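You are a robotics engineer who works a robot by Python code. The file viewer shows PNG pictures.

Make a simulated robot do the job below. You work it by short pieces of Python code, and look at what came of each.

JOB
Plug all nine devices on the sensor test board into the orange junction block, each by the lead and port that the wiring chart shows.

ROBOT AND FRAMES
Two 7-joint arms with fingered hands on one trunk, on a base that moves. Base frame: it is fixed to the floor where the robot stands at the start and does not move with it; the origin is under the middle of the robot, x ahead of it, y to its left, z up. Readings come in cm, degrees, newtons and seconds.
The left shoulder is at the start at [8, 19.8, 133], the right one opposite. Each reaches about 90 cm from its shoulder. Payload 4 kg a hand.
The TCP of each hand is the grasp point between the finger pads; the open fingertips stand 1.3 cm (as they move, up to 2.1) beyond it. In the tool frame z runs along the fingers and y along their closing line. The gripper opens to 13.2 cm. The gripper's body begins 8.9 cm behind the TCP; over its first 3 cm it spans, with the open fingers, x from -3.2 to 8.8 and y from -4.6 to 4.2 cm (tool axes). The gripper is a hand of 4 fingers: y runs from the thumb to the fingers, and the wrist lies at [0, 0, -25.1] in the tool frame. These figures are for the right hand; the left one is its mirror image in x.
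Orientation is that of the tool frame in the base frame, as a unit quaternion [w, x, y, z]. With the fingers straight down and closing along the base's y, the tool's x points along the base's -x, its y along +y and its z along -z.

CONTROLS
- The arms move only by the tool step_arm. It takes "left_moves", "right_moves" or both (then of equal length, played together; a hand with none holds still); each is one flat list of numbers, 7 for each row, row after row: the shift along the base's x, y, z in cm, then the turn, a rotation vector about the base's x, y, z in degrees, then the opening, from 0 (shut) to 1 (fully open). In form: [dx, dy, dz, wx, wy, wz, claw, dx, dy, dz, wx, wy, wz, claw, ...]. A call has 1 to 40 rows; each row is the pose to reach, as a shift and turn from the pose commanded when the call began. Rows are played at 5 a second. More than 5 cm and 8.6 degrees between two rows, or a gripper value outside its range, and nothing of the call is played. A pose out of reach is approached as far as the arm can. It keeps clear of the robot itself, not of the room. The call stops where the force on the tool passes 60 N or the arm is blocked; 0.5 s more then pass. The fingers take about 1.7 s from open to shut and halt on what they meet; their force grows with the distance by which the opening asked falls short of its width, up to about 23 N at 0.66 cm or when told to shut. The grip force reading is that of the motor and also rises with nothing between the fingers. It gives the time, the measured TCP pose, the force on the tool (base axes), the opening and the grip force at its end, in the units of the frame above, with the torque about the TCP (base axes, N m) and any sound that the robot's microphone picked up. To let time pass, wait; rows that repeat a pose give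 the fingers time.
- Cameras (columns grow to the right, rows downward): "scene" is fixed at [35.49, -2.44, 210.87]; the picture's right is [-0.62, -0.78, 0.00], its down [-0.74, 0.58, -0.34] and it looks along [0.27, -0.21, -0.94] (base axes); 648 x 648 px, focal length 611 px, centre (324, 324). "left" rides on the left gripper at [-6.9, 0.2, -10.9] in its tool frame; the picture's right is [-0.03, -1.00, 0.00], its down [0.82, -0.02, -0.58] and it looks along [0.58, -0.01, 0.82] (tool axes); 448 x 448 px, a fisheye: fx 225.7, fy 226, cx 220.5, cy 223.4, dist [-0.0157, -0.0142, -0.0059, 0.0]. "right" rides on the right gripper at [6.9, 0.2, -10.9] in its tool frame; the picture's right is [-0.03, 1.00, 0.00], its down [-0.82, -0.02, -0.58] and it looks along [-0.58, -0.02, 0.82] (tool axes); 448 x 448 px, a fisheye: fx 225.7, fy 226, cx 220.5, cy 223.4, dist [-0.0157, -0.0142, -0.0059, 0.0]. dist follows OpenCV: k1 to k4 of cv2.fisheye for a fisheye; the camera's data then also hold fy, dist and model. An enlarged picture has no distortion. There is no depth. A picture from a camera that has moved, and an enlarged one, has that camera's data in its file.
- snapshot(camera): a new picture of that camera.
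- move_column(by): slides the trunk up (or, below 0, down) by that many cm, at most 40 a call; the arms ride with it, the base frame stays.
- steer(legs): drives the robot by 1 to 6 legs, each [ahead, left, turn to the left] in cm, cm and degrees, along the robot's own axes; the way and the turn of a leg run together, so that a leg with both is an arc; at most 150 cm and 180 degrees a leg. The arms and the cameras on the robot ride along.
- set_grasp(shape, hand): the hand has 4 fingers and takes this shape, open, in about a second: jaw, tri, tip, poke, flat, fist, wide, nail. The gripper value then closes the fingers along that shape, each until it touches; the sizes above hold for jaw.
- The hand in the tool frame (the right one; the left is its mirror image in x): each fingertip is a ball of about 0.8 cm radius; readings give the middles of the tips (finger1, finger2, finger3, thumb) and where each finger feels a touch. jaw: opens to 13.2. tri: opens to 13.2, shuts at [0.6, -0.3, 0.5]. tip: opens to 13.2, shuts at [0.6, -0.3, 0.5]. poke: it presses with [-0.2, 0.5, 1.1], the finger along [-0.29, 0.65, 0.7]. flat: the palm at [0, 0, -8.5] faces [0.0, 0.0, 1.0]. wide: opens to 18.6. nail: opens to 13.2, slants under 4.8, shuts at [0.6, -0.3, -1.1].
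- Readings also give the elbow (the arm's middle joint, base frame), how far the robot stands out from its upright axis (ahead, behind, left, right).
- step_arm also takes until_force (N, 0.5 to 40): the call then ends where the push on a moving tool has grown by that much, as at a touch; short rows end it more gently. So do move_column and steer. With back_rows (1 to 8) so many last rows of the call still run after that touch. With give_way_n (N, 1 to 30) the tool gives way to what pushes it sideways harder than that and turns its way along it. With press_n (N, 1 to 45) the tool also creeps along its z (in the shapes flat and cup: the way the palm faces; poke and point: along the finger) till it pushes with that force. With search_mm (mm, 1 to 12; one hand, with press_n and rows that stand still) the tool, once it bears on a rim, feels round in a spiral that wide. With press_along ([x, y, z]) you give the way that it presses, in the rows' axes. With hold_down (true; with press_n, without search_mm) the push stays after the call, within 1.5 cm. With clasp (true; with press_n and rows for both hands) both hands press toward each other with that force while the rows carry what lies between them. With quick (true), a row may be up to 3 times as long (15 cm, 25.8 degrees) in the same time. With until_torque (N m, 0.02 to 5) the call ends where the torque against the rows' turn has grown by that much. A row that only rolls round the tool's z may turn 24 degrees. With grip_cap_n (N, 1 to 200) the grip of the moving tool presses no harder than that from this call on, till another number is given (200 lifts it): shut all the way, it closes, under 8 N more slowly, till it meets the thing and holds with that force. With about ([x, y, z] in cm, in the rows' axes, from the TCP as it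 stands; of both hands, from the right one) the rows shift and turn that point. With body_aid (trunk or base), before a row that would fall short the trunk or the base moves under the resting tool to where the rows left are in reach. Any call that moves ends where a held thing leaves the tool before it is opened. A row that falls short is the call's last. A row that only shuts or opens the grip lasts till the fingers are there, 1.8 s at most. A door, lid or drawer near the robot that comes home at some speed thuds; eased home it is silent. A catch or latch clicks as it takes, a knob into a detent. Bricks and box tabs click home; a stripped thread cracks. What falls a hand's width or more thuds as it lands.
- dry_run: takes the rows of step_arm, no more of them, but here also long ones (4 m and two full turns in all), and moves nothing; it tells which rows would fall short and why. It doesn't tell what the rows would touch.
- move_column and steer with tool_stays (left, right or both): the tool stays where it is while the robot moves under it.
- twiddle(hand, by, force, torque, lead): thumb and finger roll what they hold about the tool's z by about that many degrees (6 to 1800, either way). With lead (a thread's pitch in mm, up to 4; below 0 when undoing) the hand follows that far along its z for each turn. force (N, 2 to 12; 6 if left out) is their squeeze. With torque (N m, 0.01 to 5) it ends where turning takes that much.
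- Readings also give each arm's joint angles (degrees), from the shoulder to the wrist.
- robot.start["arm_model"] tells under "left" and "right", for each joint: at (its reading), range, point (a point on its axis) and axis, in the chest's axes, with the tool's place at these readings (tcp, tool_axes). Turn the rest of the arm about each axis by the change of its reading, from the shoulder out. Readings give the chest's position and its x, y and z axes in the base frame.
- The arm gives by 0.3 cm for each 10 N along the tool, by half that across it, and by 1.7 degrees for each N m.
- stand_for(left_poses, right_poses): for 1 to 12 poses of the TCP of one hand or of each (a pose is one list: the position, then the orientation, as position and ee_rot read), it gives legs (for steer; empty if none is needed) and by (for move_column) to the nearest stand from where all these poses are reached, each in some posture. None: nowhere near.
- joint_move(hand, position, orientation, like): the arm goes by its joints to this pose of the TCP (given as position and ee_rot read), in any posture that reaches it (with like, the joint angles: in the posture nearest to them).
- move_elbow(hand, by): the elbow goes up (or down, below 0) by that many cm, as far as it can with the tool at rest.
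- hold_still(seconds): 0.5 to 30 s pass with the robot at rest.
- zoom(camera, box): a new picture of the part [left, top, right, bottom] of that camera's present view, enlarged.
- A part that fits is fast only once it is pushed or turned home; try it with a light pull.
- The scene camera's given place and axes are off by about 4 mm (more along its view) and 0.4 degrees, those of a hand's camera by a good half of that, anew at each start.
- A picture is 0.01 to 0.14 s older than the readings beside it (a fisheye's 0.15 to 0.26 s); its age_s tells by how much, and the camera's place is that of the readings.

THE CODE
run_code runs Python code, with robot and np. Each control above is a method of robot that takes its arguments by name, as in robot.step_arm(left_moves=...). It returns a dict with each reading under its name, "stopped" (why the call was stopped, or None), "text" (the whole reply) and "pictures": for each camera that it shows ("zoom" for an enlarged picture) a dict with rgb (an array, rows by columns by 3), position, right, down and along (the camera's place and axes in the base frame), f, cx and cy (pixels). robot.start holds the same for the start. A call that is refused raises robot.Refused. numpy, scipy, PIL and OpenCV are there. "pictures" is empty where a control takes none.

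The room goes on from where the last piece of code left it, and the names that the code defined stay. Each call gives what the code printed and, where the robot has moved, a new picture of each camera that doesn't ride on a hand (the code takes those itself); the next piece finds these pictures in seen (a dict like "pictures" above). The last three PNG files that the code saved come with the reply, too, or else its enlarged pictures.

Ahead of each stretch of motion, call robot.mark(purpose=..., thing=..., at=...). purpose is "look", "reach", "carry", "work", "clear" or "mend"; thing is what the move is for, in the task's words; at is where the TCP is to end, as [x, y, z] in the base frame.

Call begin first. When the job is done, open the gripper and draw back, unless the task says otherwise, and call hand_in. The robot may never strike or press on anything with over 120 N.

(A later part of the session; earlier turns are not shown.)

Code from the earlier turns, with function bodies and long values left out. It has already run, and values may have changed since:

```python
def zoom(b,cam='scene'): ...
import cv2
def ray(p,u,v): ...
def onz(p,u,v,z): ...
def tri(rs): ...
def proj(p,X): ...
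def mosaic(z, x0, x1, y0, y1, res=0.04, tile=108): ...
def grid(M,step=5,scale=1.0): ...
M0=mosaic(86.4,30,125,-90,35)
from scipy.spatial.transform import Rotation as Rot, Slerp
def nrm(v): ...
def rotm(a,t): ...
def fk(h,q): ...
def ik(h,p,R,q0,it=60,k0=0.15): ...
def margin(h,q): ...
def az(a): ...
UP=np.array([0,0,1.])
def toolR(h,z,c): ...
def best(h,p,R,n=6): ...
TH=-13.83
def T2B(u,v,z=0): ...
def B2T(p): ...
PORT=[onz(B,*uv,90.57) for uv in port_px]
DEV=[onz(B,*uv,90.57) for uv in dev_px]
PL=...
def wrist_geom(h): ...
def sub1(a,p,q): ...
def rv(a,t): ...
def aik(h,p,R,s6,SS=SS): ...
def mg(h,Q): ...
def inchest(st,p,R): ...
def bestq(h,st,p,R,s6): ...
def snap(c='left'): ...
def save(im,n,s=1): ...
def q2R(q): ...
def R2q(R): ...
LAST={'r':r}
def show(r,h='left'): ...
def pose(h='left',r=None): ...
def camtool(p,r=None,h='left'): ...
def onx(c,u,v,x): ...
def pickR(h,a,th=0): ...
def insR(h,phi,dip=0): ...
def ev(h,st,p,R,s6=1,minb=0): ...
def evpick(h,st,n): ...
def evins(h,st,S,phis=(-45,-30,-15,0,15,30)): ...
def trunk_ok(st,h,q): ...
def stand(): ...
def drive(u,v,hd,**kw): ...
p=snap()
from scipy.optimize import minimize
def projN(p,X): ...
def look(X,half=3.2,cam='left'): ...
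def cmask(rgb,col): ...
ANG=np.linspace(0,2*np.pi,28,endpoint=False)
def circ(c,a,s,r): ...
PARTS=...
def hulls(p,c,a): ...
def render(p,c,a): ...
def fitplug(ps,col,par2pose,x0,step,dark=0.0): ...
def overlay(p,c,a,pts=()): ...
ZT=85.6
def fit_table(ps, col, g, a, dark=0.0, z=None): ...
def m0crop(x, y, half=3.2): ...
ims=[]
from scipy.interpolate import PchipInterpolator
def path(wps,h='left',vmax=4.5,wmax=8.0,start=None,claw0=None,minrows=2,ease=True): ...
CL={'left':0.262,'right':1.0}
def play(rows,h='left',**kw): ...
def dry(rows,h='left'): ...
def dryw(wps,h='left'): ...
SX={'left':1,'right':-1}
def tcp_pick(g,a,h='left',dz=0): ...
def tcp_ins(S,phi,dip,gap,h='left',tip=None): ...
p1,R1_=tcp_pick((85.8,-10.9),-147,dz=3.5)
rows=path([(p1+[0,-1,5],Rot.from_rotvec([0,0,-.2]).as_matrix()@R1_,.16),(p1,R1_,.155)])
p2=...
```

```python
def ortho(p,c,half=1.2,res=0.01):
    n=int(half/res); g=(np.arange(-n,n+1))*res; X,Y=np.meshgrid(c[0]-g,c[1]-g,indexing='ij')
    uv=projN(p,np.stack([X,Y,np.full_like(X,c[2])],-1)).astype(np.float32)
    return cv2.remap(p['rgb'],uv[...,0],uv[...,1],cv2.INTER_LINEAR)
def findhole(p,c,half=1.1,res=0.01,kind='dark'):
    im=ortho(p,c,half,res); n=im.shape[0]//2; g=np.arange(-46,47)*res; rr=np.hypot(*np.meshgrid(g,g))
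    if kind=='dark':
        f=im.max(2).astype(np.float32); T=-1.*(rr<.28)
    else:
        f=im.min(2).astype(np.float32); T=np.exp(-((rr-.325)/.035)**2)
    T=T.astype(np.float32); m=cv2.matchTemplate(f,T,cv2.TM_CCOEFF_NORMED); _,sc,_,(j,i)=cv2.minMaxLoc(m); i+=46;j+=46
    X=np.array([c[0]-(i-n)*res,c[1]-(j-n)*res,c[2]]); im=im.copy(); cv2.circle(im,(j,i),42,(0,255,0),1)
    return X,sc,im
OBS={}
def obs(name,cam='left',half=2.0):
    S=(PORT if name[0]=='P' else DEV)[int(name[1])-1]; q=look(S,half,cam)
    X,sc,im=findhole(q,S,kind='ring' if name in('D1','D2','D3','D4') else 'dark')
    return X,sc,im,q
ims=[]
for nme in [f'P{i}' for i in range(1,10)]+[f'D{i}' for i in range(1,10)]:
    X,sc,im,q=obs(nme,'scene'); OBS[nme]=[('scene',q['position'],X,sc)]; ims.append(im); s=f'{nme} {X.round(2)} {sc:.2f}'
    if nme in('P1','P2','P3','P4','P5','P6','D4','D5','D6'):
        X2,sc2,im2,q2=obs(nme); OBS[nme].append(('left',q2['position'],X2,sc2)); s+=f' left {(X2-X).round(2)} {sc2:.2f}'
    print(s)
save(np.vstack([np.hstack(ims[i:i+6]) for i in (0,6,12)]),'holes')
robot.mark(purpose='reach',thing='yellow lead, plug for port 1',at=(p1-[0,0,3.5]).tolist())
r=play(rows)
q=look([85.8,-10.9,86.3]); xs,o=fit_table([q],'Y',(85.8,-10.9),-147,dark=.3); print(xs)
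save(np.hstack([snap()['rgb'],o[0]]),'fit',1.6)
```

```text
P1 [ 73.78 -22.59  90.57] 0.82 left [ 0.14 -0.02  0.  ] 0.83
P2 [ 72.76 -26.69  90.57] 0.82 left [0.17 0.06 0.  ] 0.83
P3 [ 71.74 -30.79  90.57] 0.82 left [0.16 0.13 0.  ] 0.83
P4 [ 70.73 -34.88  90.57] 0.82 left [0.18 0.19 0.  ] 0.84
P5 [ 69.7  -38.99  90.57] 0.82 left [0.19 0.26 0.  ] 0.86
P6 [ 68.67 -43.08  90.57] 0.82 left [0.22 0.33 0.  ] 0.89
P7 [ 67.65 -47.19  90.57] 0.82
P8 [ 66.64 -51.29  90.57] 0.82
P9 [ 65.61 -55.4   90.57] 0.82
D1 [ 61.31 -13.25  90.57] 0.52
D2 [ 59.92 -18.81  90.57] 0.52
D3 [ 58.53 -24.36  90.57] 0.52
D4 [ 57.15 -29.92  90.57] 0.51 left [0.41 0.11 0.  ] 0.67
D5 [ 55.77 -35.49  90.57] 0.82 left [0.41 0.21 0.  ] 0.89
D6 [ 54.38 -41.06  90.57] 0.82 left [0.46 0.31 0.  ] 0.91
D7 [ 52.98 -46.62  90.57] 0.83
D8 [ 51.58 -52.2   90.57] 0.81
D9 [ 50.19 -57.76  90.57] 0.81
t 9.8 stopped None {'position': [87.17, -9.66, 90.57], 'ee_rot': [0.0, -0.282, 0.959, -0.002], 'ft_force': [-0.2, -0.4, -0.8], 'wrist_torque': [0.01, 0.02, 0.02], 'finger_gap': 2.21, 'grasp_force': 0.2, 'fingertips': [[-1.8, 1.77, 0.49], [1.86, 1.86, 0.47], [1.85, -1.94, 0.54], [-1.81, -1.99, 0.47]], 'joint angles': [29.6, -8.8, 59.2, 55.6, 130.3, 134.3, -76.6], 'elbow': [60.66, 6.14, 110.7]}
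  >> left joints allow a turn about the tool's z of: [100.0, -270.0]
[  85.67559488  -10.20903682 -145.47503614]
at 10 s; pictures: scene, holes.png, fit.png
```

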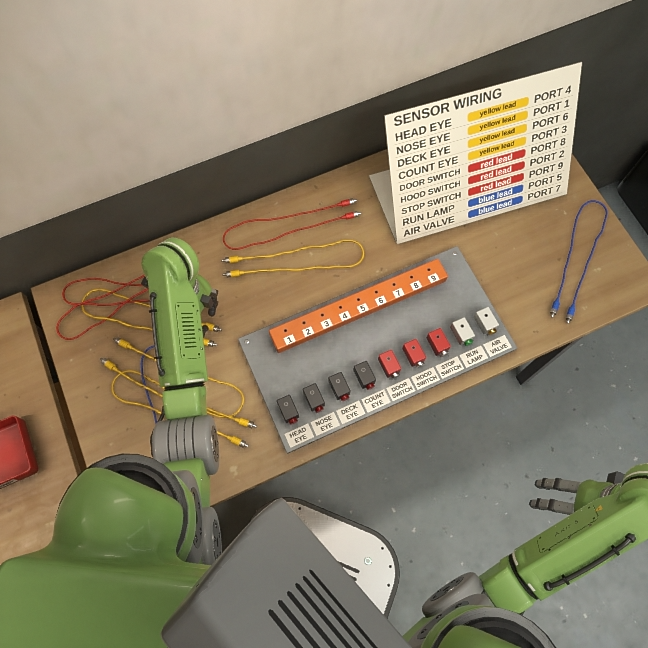

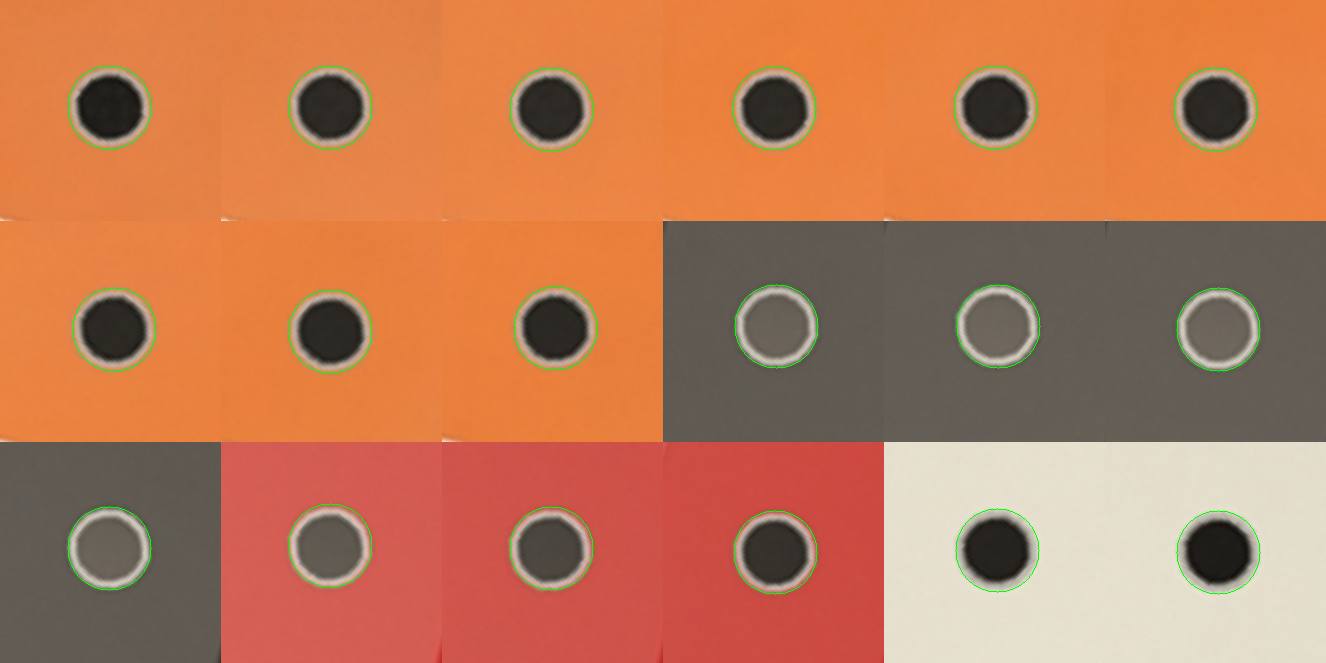

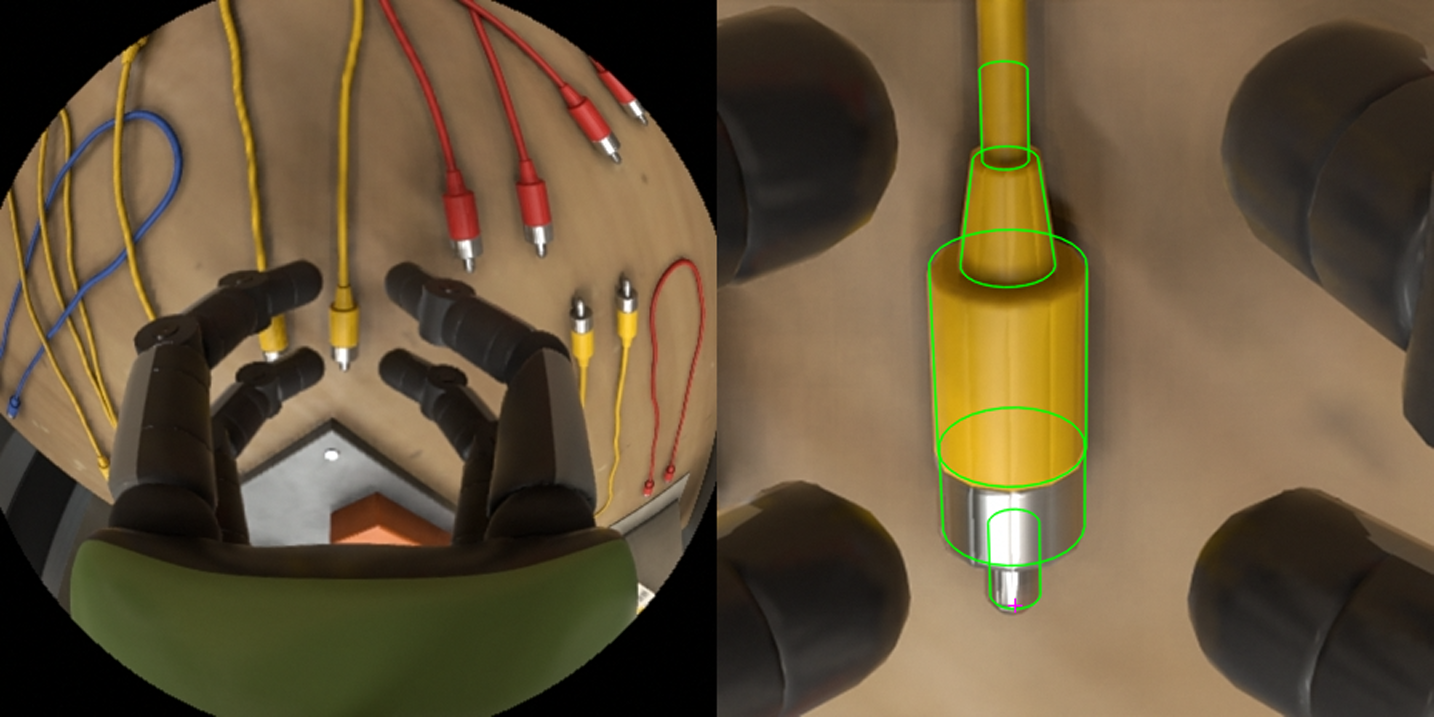

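```python
def tipsW(h='left'):
    t,R=pose(h); return np.array([t+R@np.array(f) for f in LAST['r'][h+'_fingertips']])
def drawtips(q,im,h='left'):
    for c in tipsW(h):
        d=c-q['position'];L=np.linalg.norm(d); pts=projN(q,circ(c,d/L,-.64/L,.8*np.sqrt(1-.64/L**2)))
        cv2.polylines(im,[np.round(pts*16).astype(np.int32)],True,(0,255,255),1,cv2.LINE_AA,4)
    return im
t,R=pose(); q=look(t+R@[0,0,.5],3.6)
im=drawtips(q,q['rgb'].copy()); save(im,'tips',2.2)
g=np.array([xs[0],xs[1],86.3]); print(R.T@(g-t))
```

```text
[1.54891036 0.36368032 4.27038656]
at 10 s; pictures: tips.png
```

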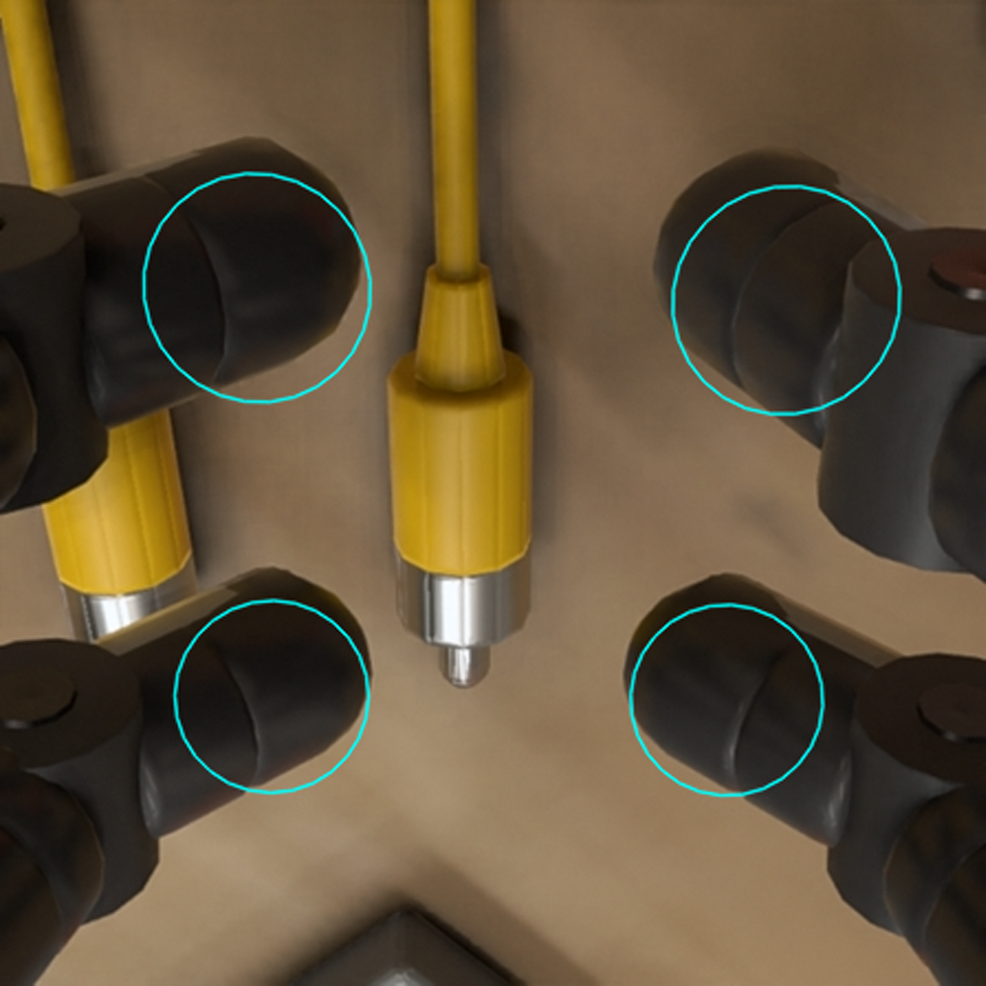

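```python
CAMOFF={'left':np.array([0.05,0.2,0.0]),'right':np.zeros(3)}
_zoom0=zoom; _snap0=snap
def fixcam(p,cam):
    if cam in CAMOFF:
        o=CAMOFF[cam]; p=dict(p); p['raw']=np.array(p['position']); p['position']=p['position']+o[0]*p['right']+o[1]*p['down']+o[2]*p['along']
    return p
def zoom(b,cam='scene'): return fixcam(_zoom0(b,cam),cam)
def snap(c='left'): return fixcam(_snap0(c),c)
q=look([85.8,-10.9,86.3]); xs,o=fit_table([q],'Y',(85.8,-10.9),-147,dark=.3); print(xs)
pg,Rg=tcp_pick(xs[:2],xs[2])
t,R=pose(); w=np.degrees(Rot.from_matrix(Rg@R.T).as_rotvec()); d=pg-t
rows=[[d[0]*.7,d[1]*.7,-.5,*(w*.7),.155]]+[[d[0],d[1],z-t[2],*w,.155] for z in [89.3,88.3,87.6]+list(np.arange(87.45,86.1,-.15))]
r=play(rows,until_force=2.5)
```

```text
[  85.50818309  -10.3720943  -145.53097822]
t 12.2 stopped stopped in row 8 (left hand): the force on the tool changed by as much as was asked; the commanded pose now lies on the row's line, as far along as the tool got {'position': [86.99, -9.36, 87.44], 'ee_rot': [0.0, -0.297, 0.955, 0.003], 'ft_force': [-0.6, 0.2, 1.0], 'wrist_torque': [-0.03, 0.01, 0.03], 'finger_gap': 2.13, 'grasp_force': 0.1, 'fingertips': [[-1.8, 1.77, 0.49], [1.86, 1.86, 0.47], [1.85, -1.94, 0.54], [-1.76, -1.79, 0.45]], 'touch': [None, [1.99, 1.93, 1.36], None, None], 'joint angles': [29.7, -7.9, 53.9, 56.6, 133.5, 128.9, -71.3], 'elbow': [60.87, 6.39, 109.51]}
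  >> left joints allow a turn about the tool's z of: [110.0, -250.0] | stopped in row 8 (left hand): the force on the tool changed by as much as was asked; the commanded pose now lies on the row's line, as far along as the tool got
at 12 s; pictures: scene, 164_zoom.png
```

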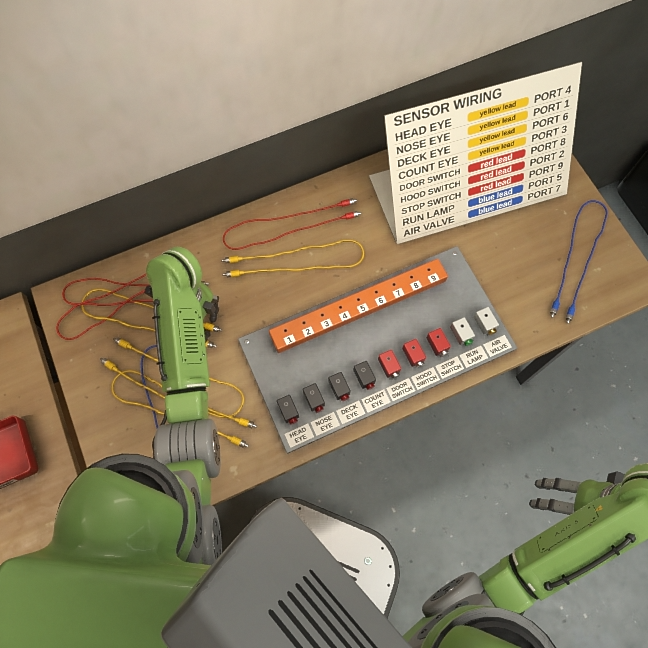

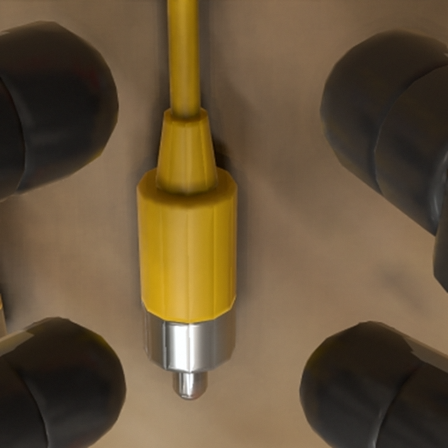

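```python
qh=q
t,R=pose(); q=look(t+R@[1.3,0,.6],3.6)
for z in (86.3,86.55,86.8):
    xs,o=fit_table([q],'Y',(85.5,-10.4),-146,dark=.3,z=z); xs0,o0=fit_table([qh],'Y',(85.5,-10.4),-146,dark=.3,z=z); print(z,xs.round(2),xs0.round(2),(R.T@(np.array([xs[0],xs[1],z])-t)).round(2))
save(drawtips(q,o[0]),'tips',2)
```

```text
86.3 [  85.48  -10.5  -145.4 ] [  85.51  -10.37 -145.54] [ 1.89 -0.09  1.14]
86.55 [  85.64  -10.39 -145.5 ] [  85.64  -10.29 -145.49] [ 1.7  -0.09  0.89]
86.8 [  85.81  -10.27 -145.53] [  85.78  -10.21 -145.4 ] [ 1.49 -0.08  0.64]
at 12 s; pictures: tips.png
```

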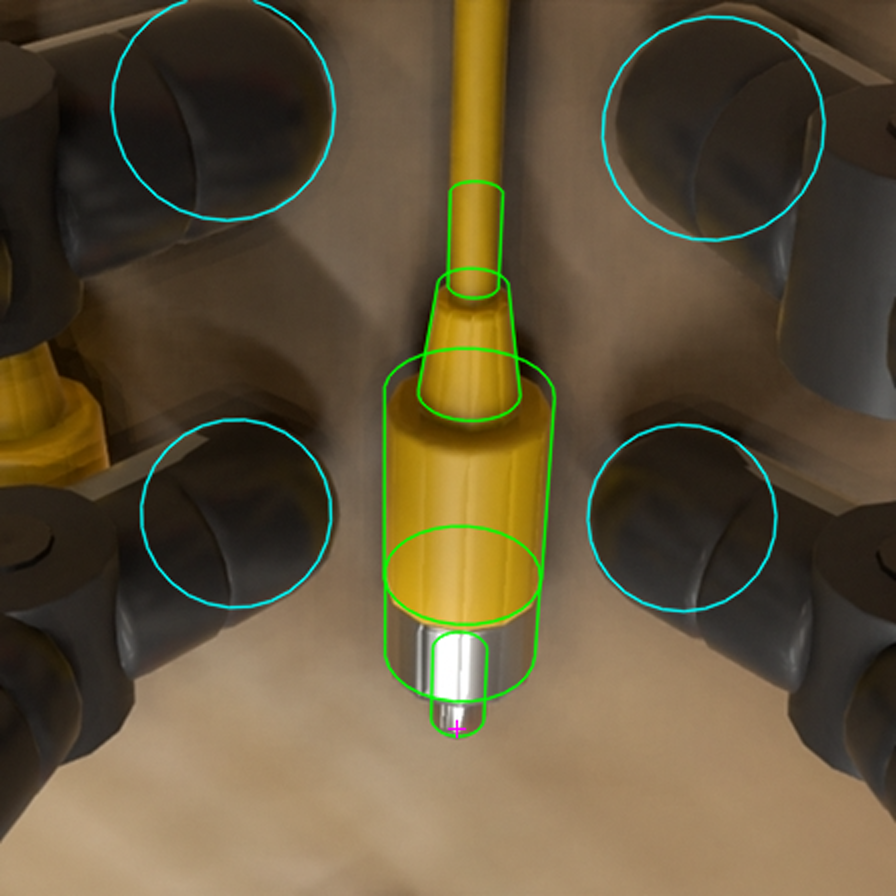

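```python
ZT=86.08
d=-0.42*R[:,0]-0.05*R[:,1]+0.03*UP
r=play([[*d,0,0,0,.15],[*d,0,0,0,0],[*d,0,0,0,0]],grip_cap_n=20)
t,R=pose(); q=look(t+R@[1.3,0,.6],3.6)
save(drawtips(q,q['rgb'].copy()),'tips',2)
```

```text
t 14.1 stopped None {'position': [87.47, -9.17, 87.55], 'ee_rot': [0.003, -0.297, 0.955, 0.003], 'ft_force': [-0.7, 1.3, 3.7], 'mean force': [-0.12, -0.19, 3.91], 'wrist_torque': [0.05, -0.04, 0.01], 'finger_gap': 0.0, 'grasp_force': 14.2, 'fingertips': [[-1.85, 0.78, 0.67], [1.74, 1.44, 0.48], [1.73, -1.42, 0.51], [-1.77, -0.45, 0.69]], 'touch': [[-1.71, 0.68, 1.58], None, None, None], 'joint angles': [30.1, -7.3, 53.7, 56.2, 133.4, 128.7, -71.7], 'elbow': [60.84, 5.96, 109.8]}
  >> left joints allow a turn about the tool's z of: [110.0, -250.0]
at 14 s; pictures: scene, tips.png
```

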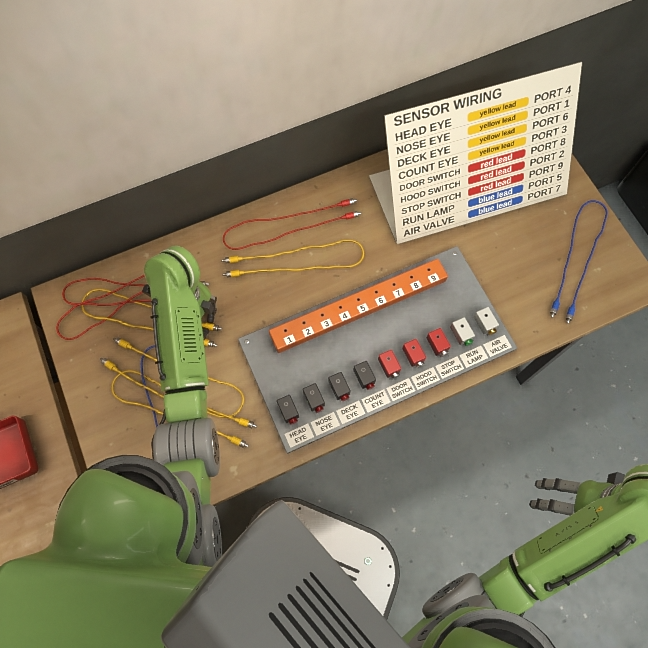

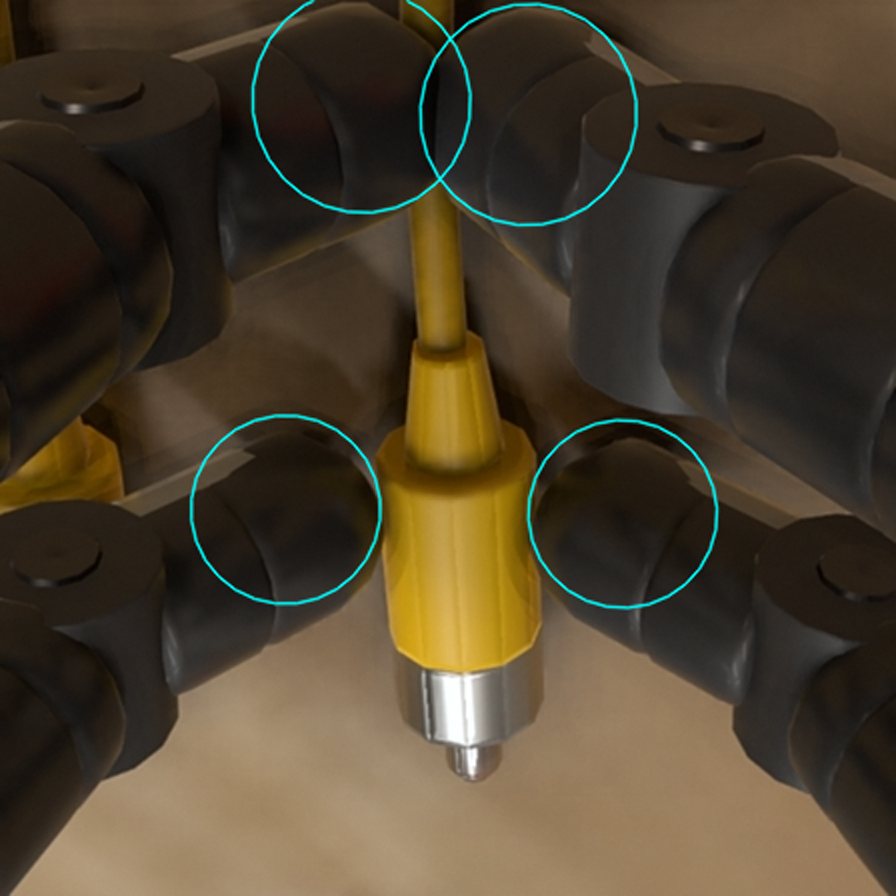

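```python
def inhand(col,h='left',x0=None,extra=()):
    t,R=pose(h); ft=np.array(LAST['r'][h+'_fingertips']); m=(ft[1]+ft[2])/2; sx=SX[h]
    q=look(t+R@(m+[0.3*sx,0,0]),3.2,h)
    def pt(x):
        a=nrm([sx,np.tan(np.radians(x[3])),np.tan(np.radians(x[2]))]); g=np.array([m[0],x[1],m[2]+ZG]); return g+a*x[0],a
    def pp(x): c,a=pt(x); return t+R@c,R@a
    x=fitplug([q,*extra],col,pp,x0 if x0 is not None else [2.05,m[1],0,0],[.4,.2,6,4],dark=.22)
    return x,pt(x),q,overlay(q,*pp(x))
ZG=0.2
robot.mark(purpose='carry',thing='yellow lead, plug for port 1',at=p2.tolist())
t,R=pose(); r=play(path([(t+[-.3,-.3,2.5],R,0),(t+[-2,-2,7],R,0)]))
x,(c,a),q,im=inhand('Y'); print(x,c,a)
save(np.hstack([snap()['rgb'],im]),'fit',1.8)
```

```text
t 15.4 stopped None {'position': [85.43, -11.25, 94.47], 'ee_rot': [0.001, -0.297, 0.955, 0.004], 'ft_force': [-0.2, 1.1, 0.0], 'wrist_torque': [0.01, 0.01, -0.04], 'finger_gap': 0.0, 'grasp_force': 20.2, 'fingertips': [[-1.84, 0.7, 0.62], [1.81, 0.97, 0.4], [1.82, -0.79, 0.31], [-1.78, -0.16, 0.52]], 'touch': [None, [1.37, 0.69, 1.16], [1.39, -0.66, 1.2], None], 'joint angles': [26.5, -11.5, 67.1, 54.9, 123.1, 143.5, -78.5], 'elbow': [60.37, 5.51, 112.37]}
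  >> left joints allow a turn about the tool's z of: [100.0, -260.0]
[ 1.0565362  -0.13696799 23.18325706 -5.51474012] [ 2.78241864 -0.23037101  0.96930157] [ 0.9156512  -0.08840494  0.39213192]
at 18 s; pictures: scene, fit.png
```

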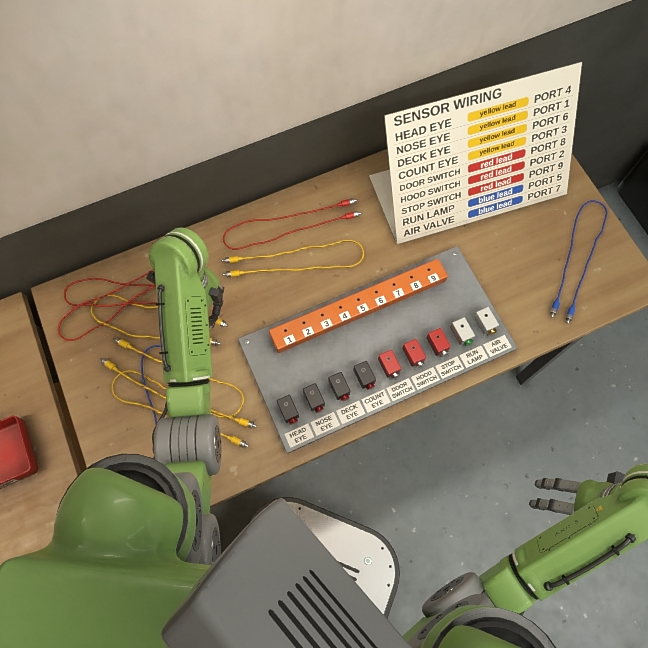

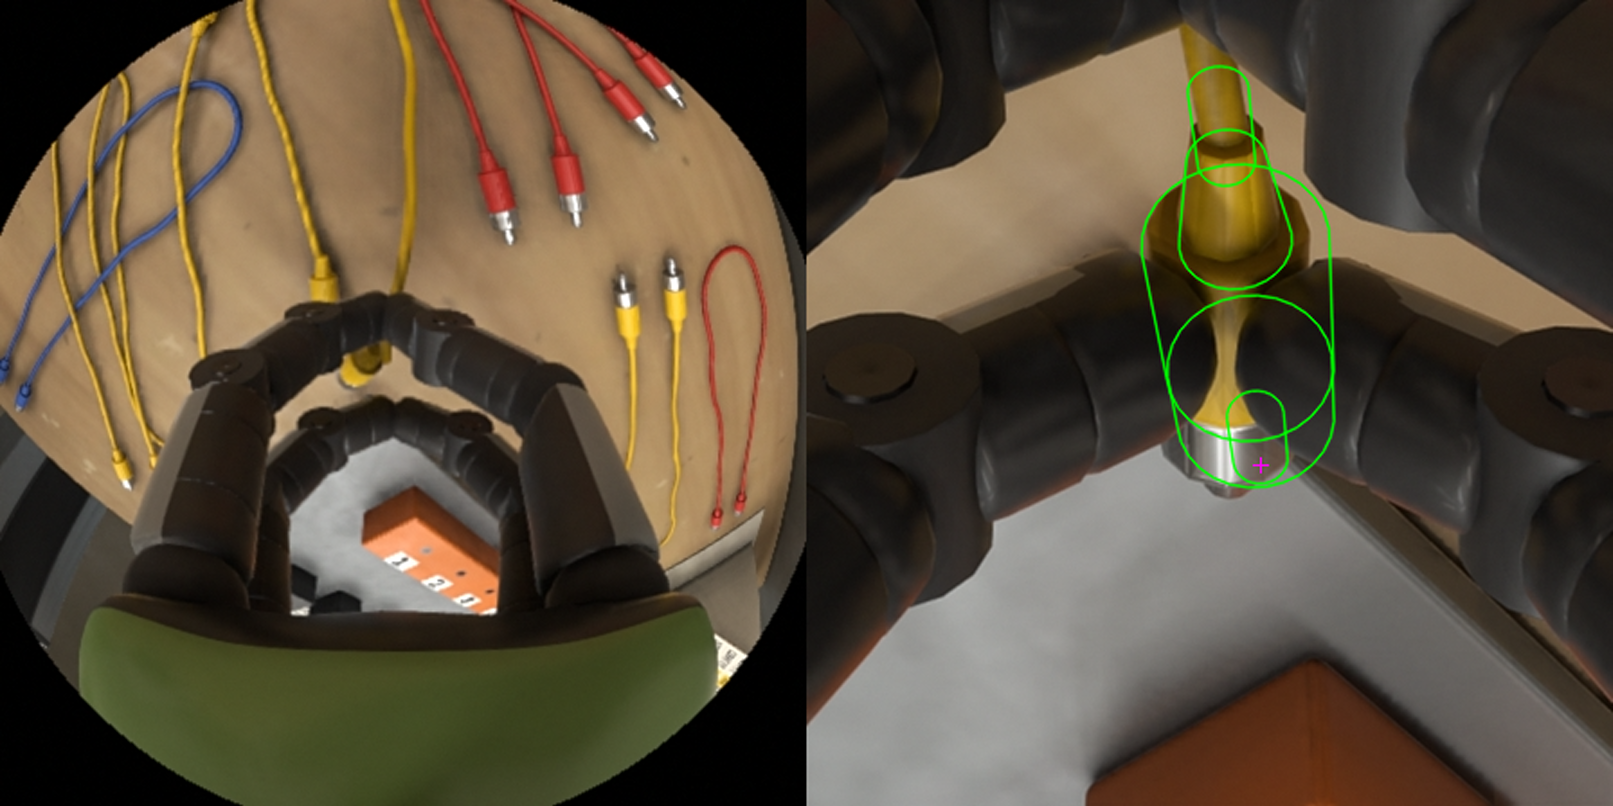

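```python
robot.mark(purpose='mend',thing='yellow lead, plug for port 1',at=[85.4,-11.2,94.5])
r=robot.set_grasp(shape='nail',hand='left'); show(r); CL['left']=1.0
p=snap(); q=look([83,-11,86.8],6)
save(np.hstack([p['rgb'],q['rgb']]),'fit',1.8)
```

```text
t 19.1 stopped None {'position': [85.46, -11.25, 94.49], 'ee_rot': [0.001, -0.297, 0.955, 0.004], 'ft_force': [0.1, -0.6, -0.5], 'wrist_torque': [-0.02, -0.04, 0.01], 'finger_gap': 12.22, 'grasp_force': 0.1, 'fingertips': [[-1.7, 6.69, 0.8], [1.77, 6.87, 0.75], [1.78, -6.76, 0.71], [-1.71, -6.89, 0.85]], 'joint angles': [26.5, -11.4, 67.1, 54.8, 123.1, 143.5, -78.6], 'elbow': [60.64, 5.29, 112.23]}
at 19 s; pictures: scene, fit.png
```

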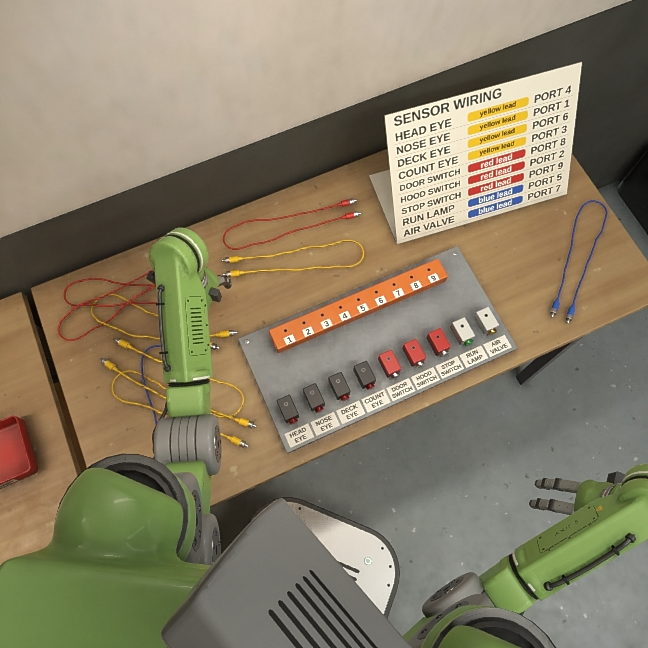

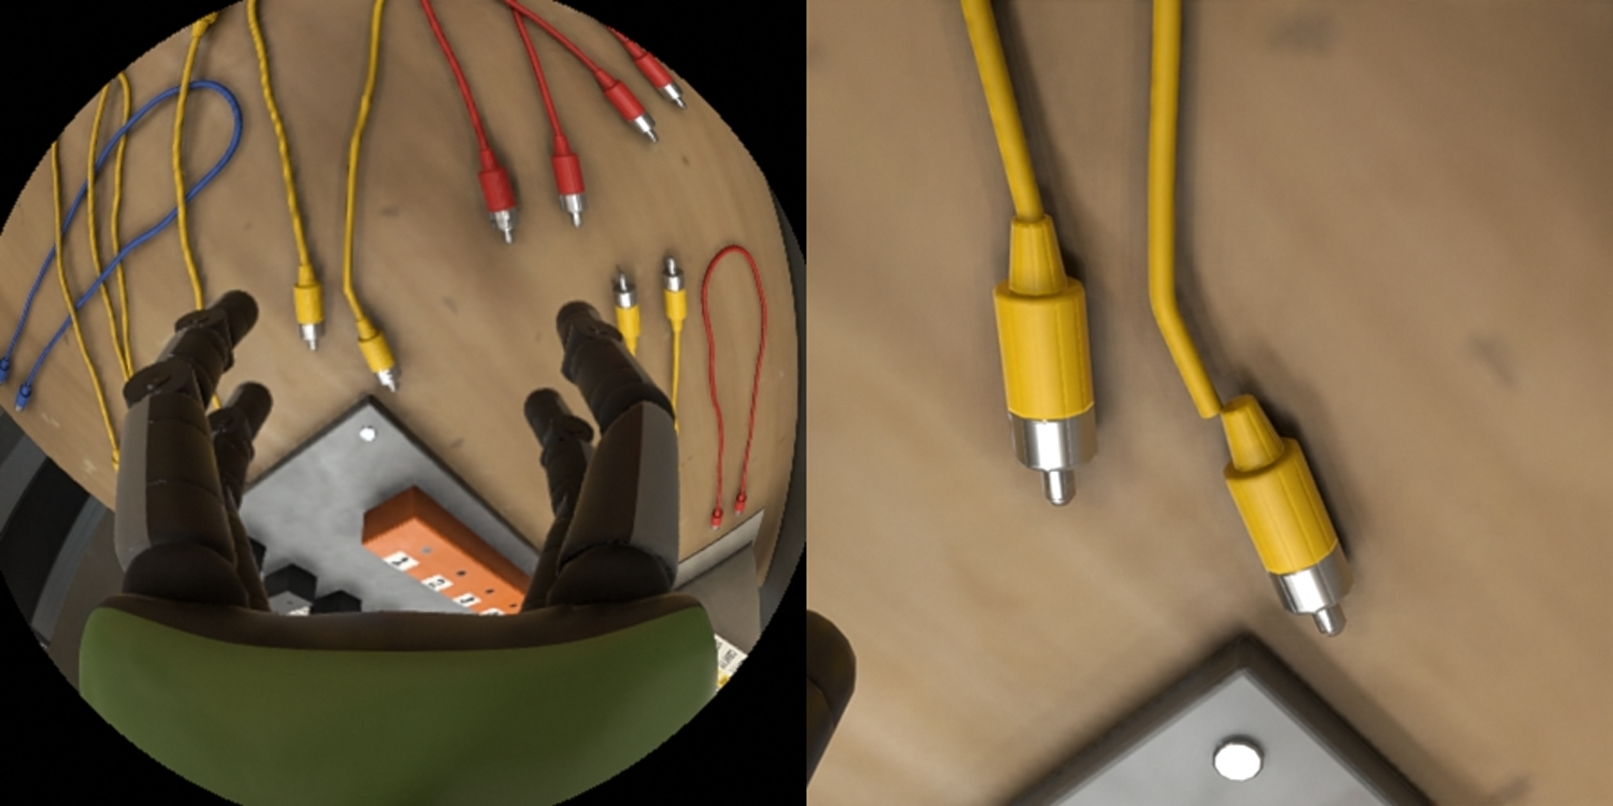

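```python
r=robot.hold_still(seconds=0.5); show(r)
q=look([83,-11,86.8],4.5); q2=look([83,-11,86.8],4,'scene')
save(np.hstack([cv2.resize(q['rgb'],(648,648)),q2['rgb']]),'fit',1.2)
```

```text
t 20.1 stopped None {'position': [85.46, -11.24, 94.48], 'ee_rot': [0.001, -0.297, 0.955, 0.004], 'ft_force': [0.7, -0.8, 0.7], 'mean force': [-0.06, -0.06, 0.21], 'wrist_torque': [-0.02, 0.02, 0.01], 'finger_gap': 13.16, 'grasp_force': 0.0, 'fingertips': [[-1.81, 7.42, 0.53], [1.78, 7.41, 0.52], [1.74, -7.42, 0.53], [-1.8, -7.37, 0.45]], 'joint angles': [26.5, -11.4, 67.1, 54.8, 123.1, 143.5, -78.6], 'elbow': [60.64, 5.29, 112.23]}
at 20 s; pictures: scene, fit.png
```

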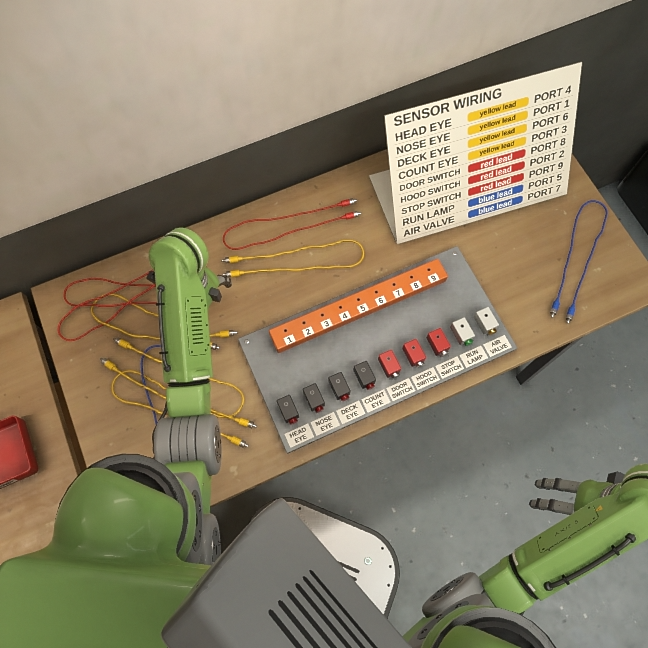

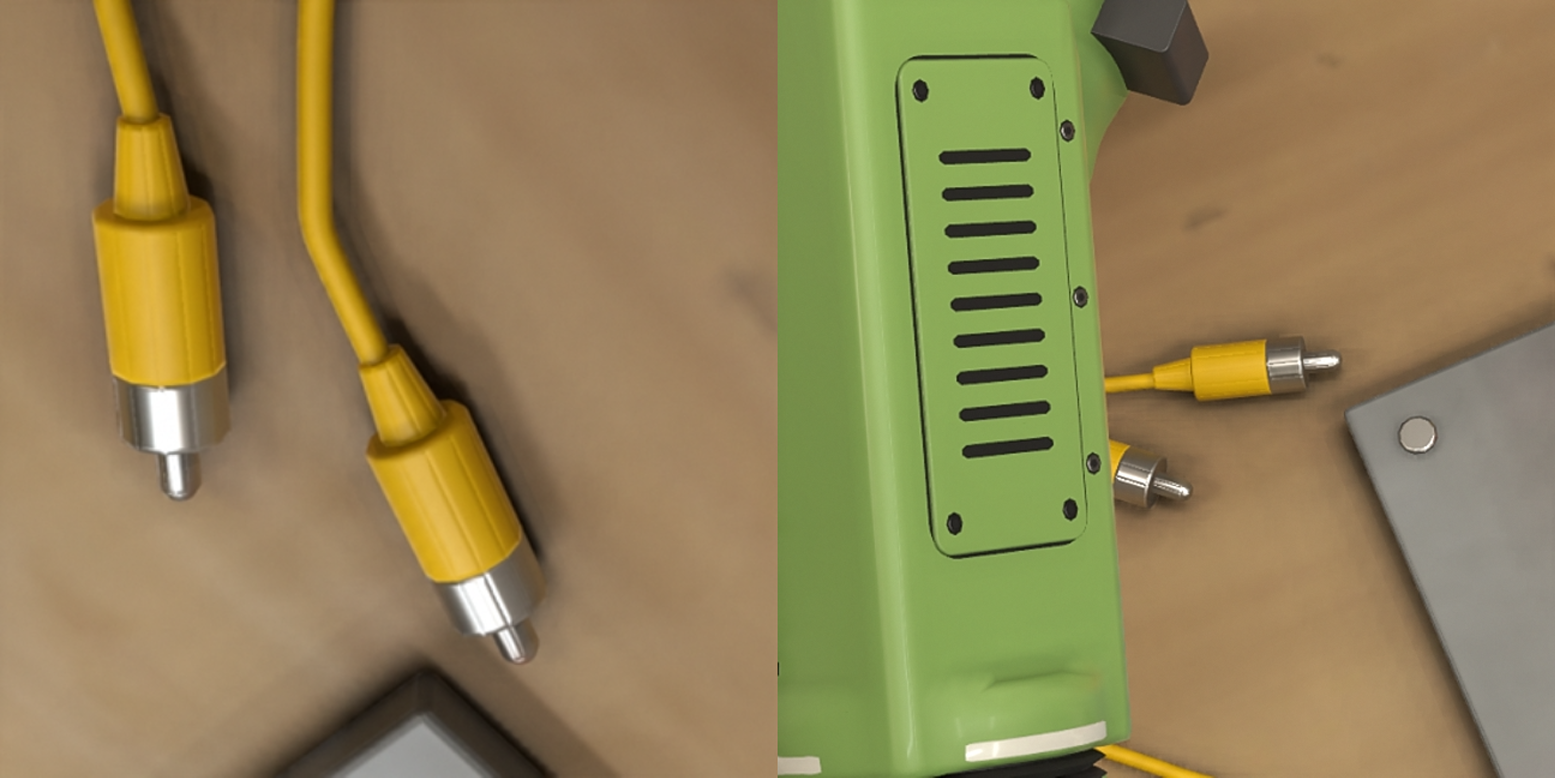

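```python
xs,o=fit_table([q],'Y',(83.3,-12),-122,dark=.3); xs2,o2=fit_table([q2],'Y',(83.3,-12),-122); print(xs,xs2)
xl,ol=fit_table([q],'Y',(84,-7.6),-142,dark=.3); print(xl)
pg,Rg=tcp_pick(xs[:2],xs[2],dz=2.5)
robot.mark(purpose='mend',thing='yellow lead, plug for port 1',at=(pg-[0,0,3]).tolist())
rows=path([(pg+[0,0,2],Rg,.3),(pg,Rg,.18)],minrows=8); 
r=play(np.r_[rows,rows[-1:]])
t,R=pose(); q=look(t+R@[0,0,-.5],6.5)
save(np.hstack([snap()['rgb'],drawtips(q,q['rgb'].copy())]),'fit',1.8)
```

```text
[  82.56655503  -11.81578336 -120.77610529] [  82.62139355  -12.42604006 -121.51412205]
[  82.827032     -7.68670117 -143.7714382 ]
t 22.4 stopped None {'position': [83.42, -10.03, 89.91], 'ee_rot': [-0.001, -0.494, 0.869, -0.001], 'ft_force': [-1.0, 0.1, 0.1], 'wrist_torque': [0.0, -0.01, 0.03], 'finger_gap': 2.96, 'grasp_force': 0.0, 'fingertips': [[-1.77, 2.06, -1.17], [1.78, 1.95, -1.18], [1.8, -2.0, -1.12], [-1.83, -2.41, -1.1]], 'joint angles': [26.5, -13.5, 55.4, 66.6, 127.1, 138.8, -50.2], 'elbow': [58.5, 6.76, 108.71]}
  >> left joints allow a turn about the tool's z of: [130.0, -240.0]
at 22 s; pictures: scene, fit.png
```

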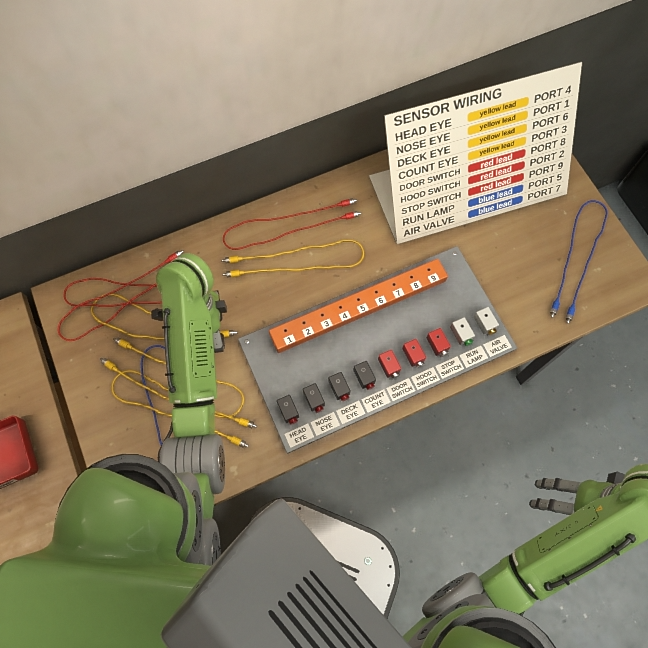

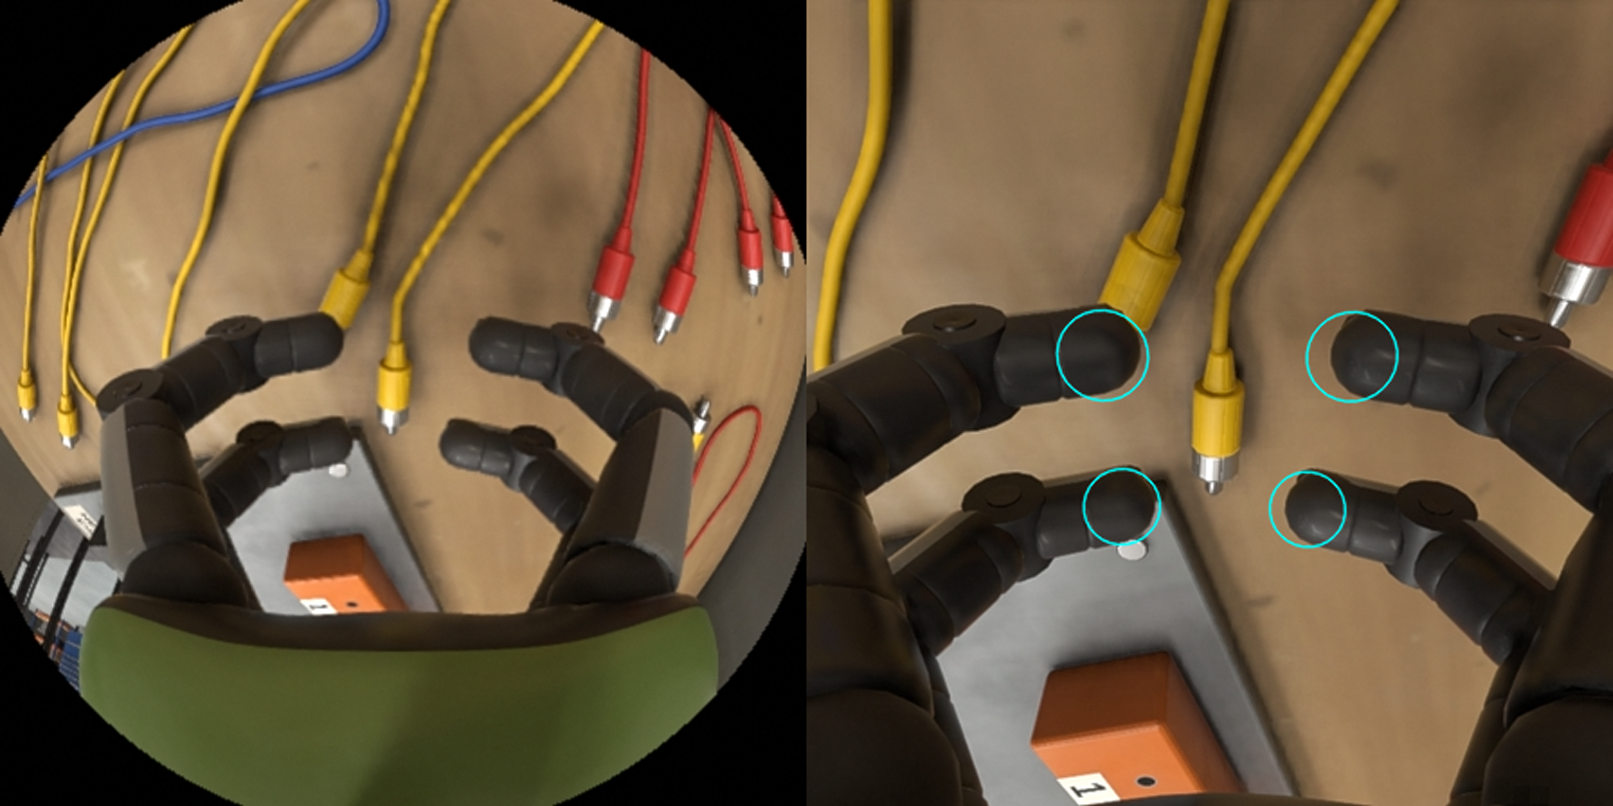

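```python
ct=camtool(q)
for n,uv,x in [('j3',(955-806,322),-2.7),('j3b',(1003-806,497),0.9),('tj3',(1520-806,333),-2.7)]: print(n,onx(ct,uv[0]/1.8,uv[1]/1.8,x).round(2))
qq=look([82.8,-9.8,86.8],4.5)
xr,o1=fit_table([qq],'Y',xs[:2],xs[2],dark=.3); print(xr)
ZN=ZT-0.3   # TCP height when the nails stand on the table
def tcp_pick(g,a,h='left',dz=0):
    R=pickR(h,a); return np.array([g[0],g[1],ZN+dz])-R@np.array([1.79*SX[h],0,0]),R
gl=np.r_[xl[:2],0]-0.5*az(xl[2])
pa,Ra=tcp_pick(gl,-136,dz=0.85); yv=Ra[:,1]
pb,Rb=tcp_pick(xr[:2],xr[2],dz=2.6)
rows=path([(pa+[0,0,2.2],Ra,.22),(pa+.2*yv,Ra,.22)],vmax=2,wmax=6)
t,R=pose(); last=rows[-1].copy(); ex=[]
for s,dz in ((1.0,-.15),(2.0,-.4),(3.0,-.5),(4.0,-.5),(4.3,-.5),(4.0,.6)):
    e=last.copy(); e[:3]+=s*yv+dz*UP; ex.append(e)
p_e=t+ex[-1][:3]
back=path([(p_e+[0,0,1.6],Ra,.2),(pb,Rb,.18)],start=(p_e,Ra),claw0=.22,vmax=2.5,wmax=6)
def rebase(rows,fr,to):
    out=[]
    for a in rows:
        Rr=Rot.from_rotvec(np.radians(a[3:6])).as_matrix()@fr[1]
        out.append([*(fr[0]+a[:3]-to[0]),*np.degrees(Rot.from_matrix(Rr@to[1].T).as_rotvec()),a[6]])
    return np.array(out)
allr=np.r_[rows,np.array(ex),rebase(back,(p_e,Ra),(t,R))]; print(len(allr))
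robot.mark(purpose='mend',thing='yellow lead, other plug in the way',at=pb.tolist())
r=play(allr)
t,R=pose(); q=look(t+R@[0,0,1.5],6.5)
save(np.hstack([snap()['rgb'],q['rgb']]),'fit',1.8)
```

```text
j3 [-2.7   4.2  -1.96]
j3b [ 0.9   4.05 -2.01]
tj3 [-2.7  -4.94 -1.84]
[  82.5059019   -11.74681021 -121.19049443]
18
t 26.3 stopped None {'position': [83.36, -10.36, 88.28], 'ee_rot': [0.001, -0.493, 0.87, 0.004], 'ft_force': [-0.6, 0.0, 0.3], 'wrist_torque': [0.04, -0.03, -0.02], 'finger_gap': 2.33, 'grasp_force': 0.1, 'fingertips': [[-1.88, 1.89, -1.03], [1.78, 1.99, -0.95], [1.84, -2.02, -1.01], [-1.78, -2.0, -1.1]], 'joint angles': [25.9, -11.8, 52.0, 66.4, 128.6, 136.1, -48.1], 'elbow': [58.34, 6.37, 108.07]}
  >> left joints allow a turn about the tool's z of: [130.0, -230.0]
at 26 s; pictures: scene, fit.png
```

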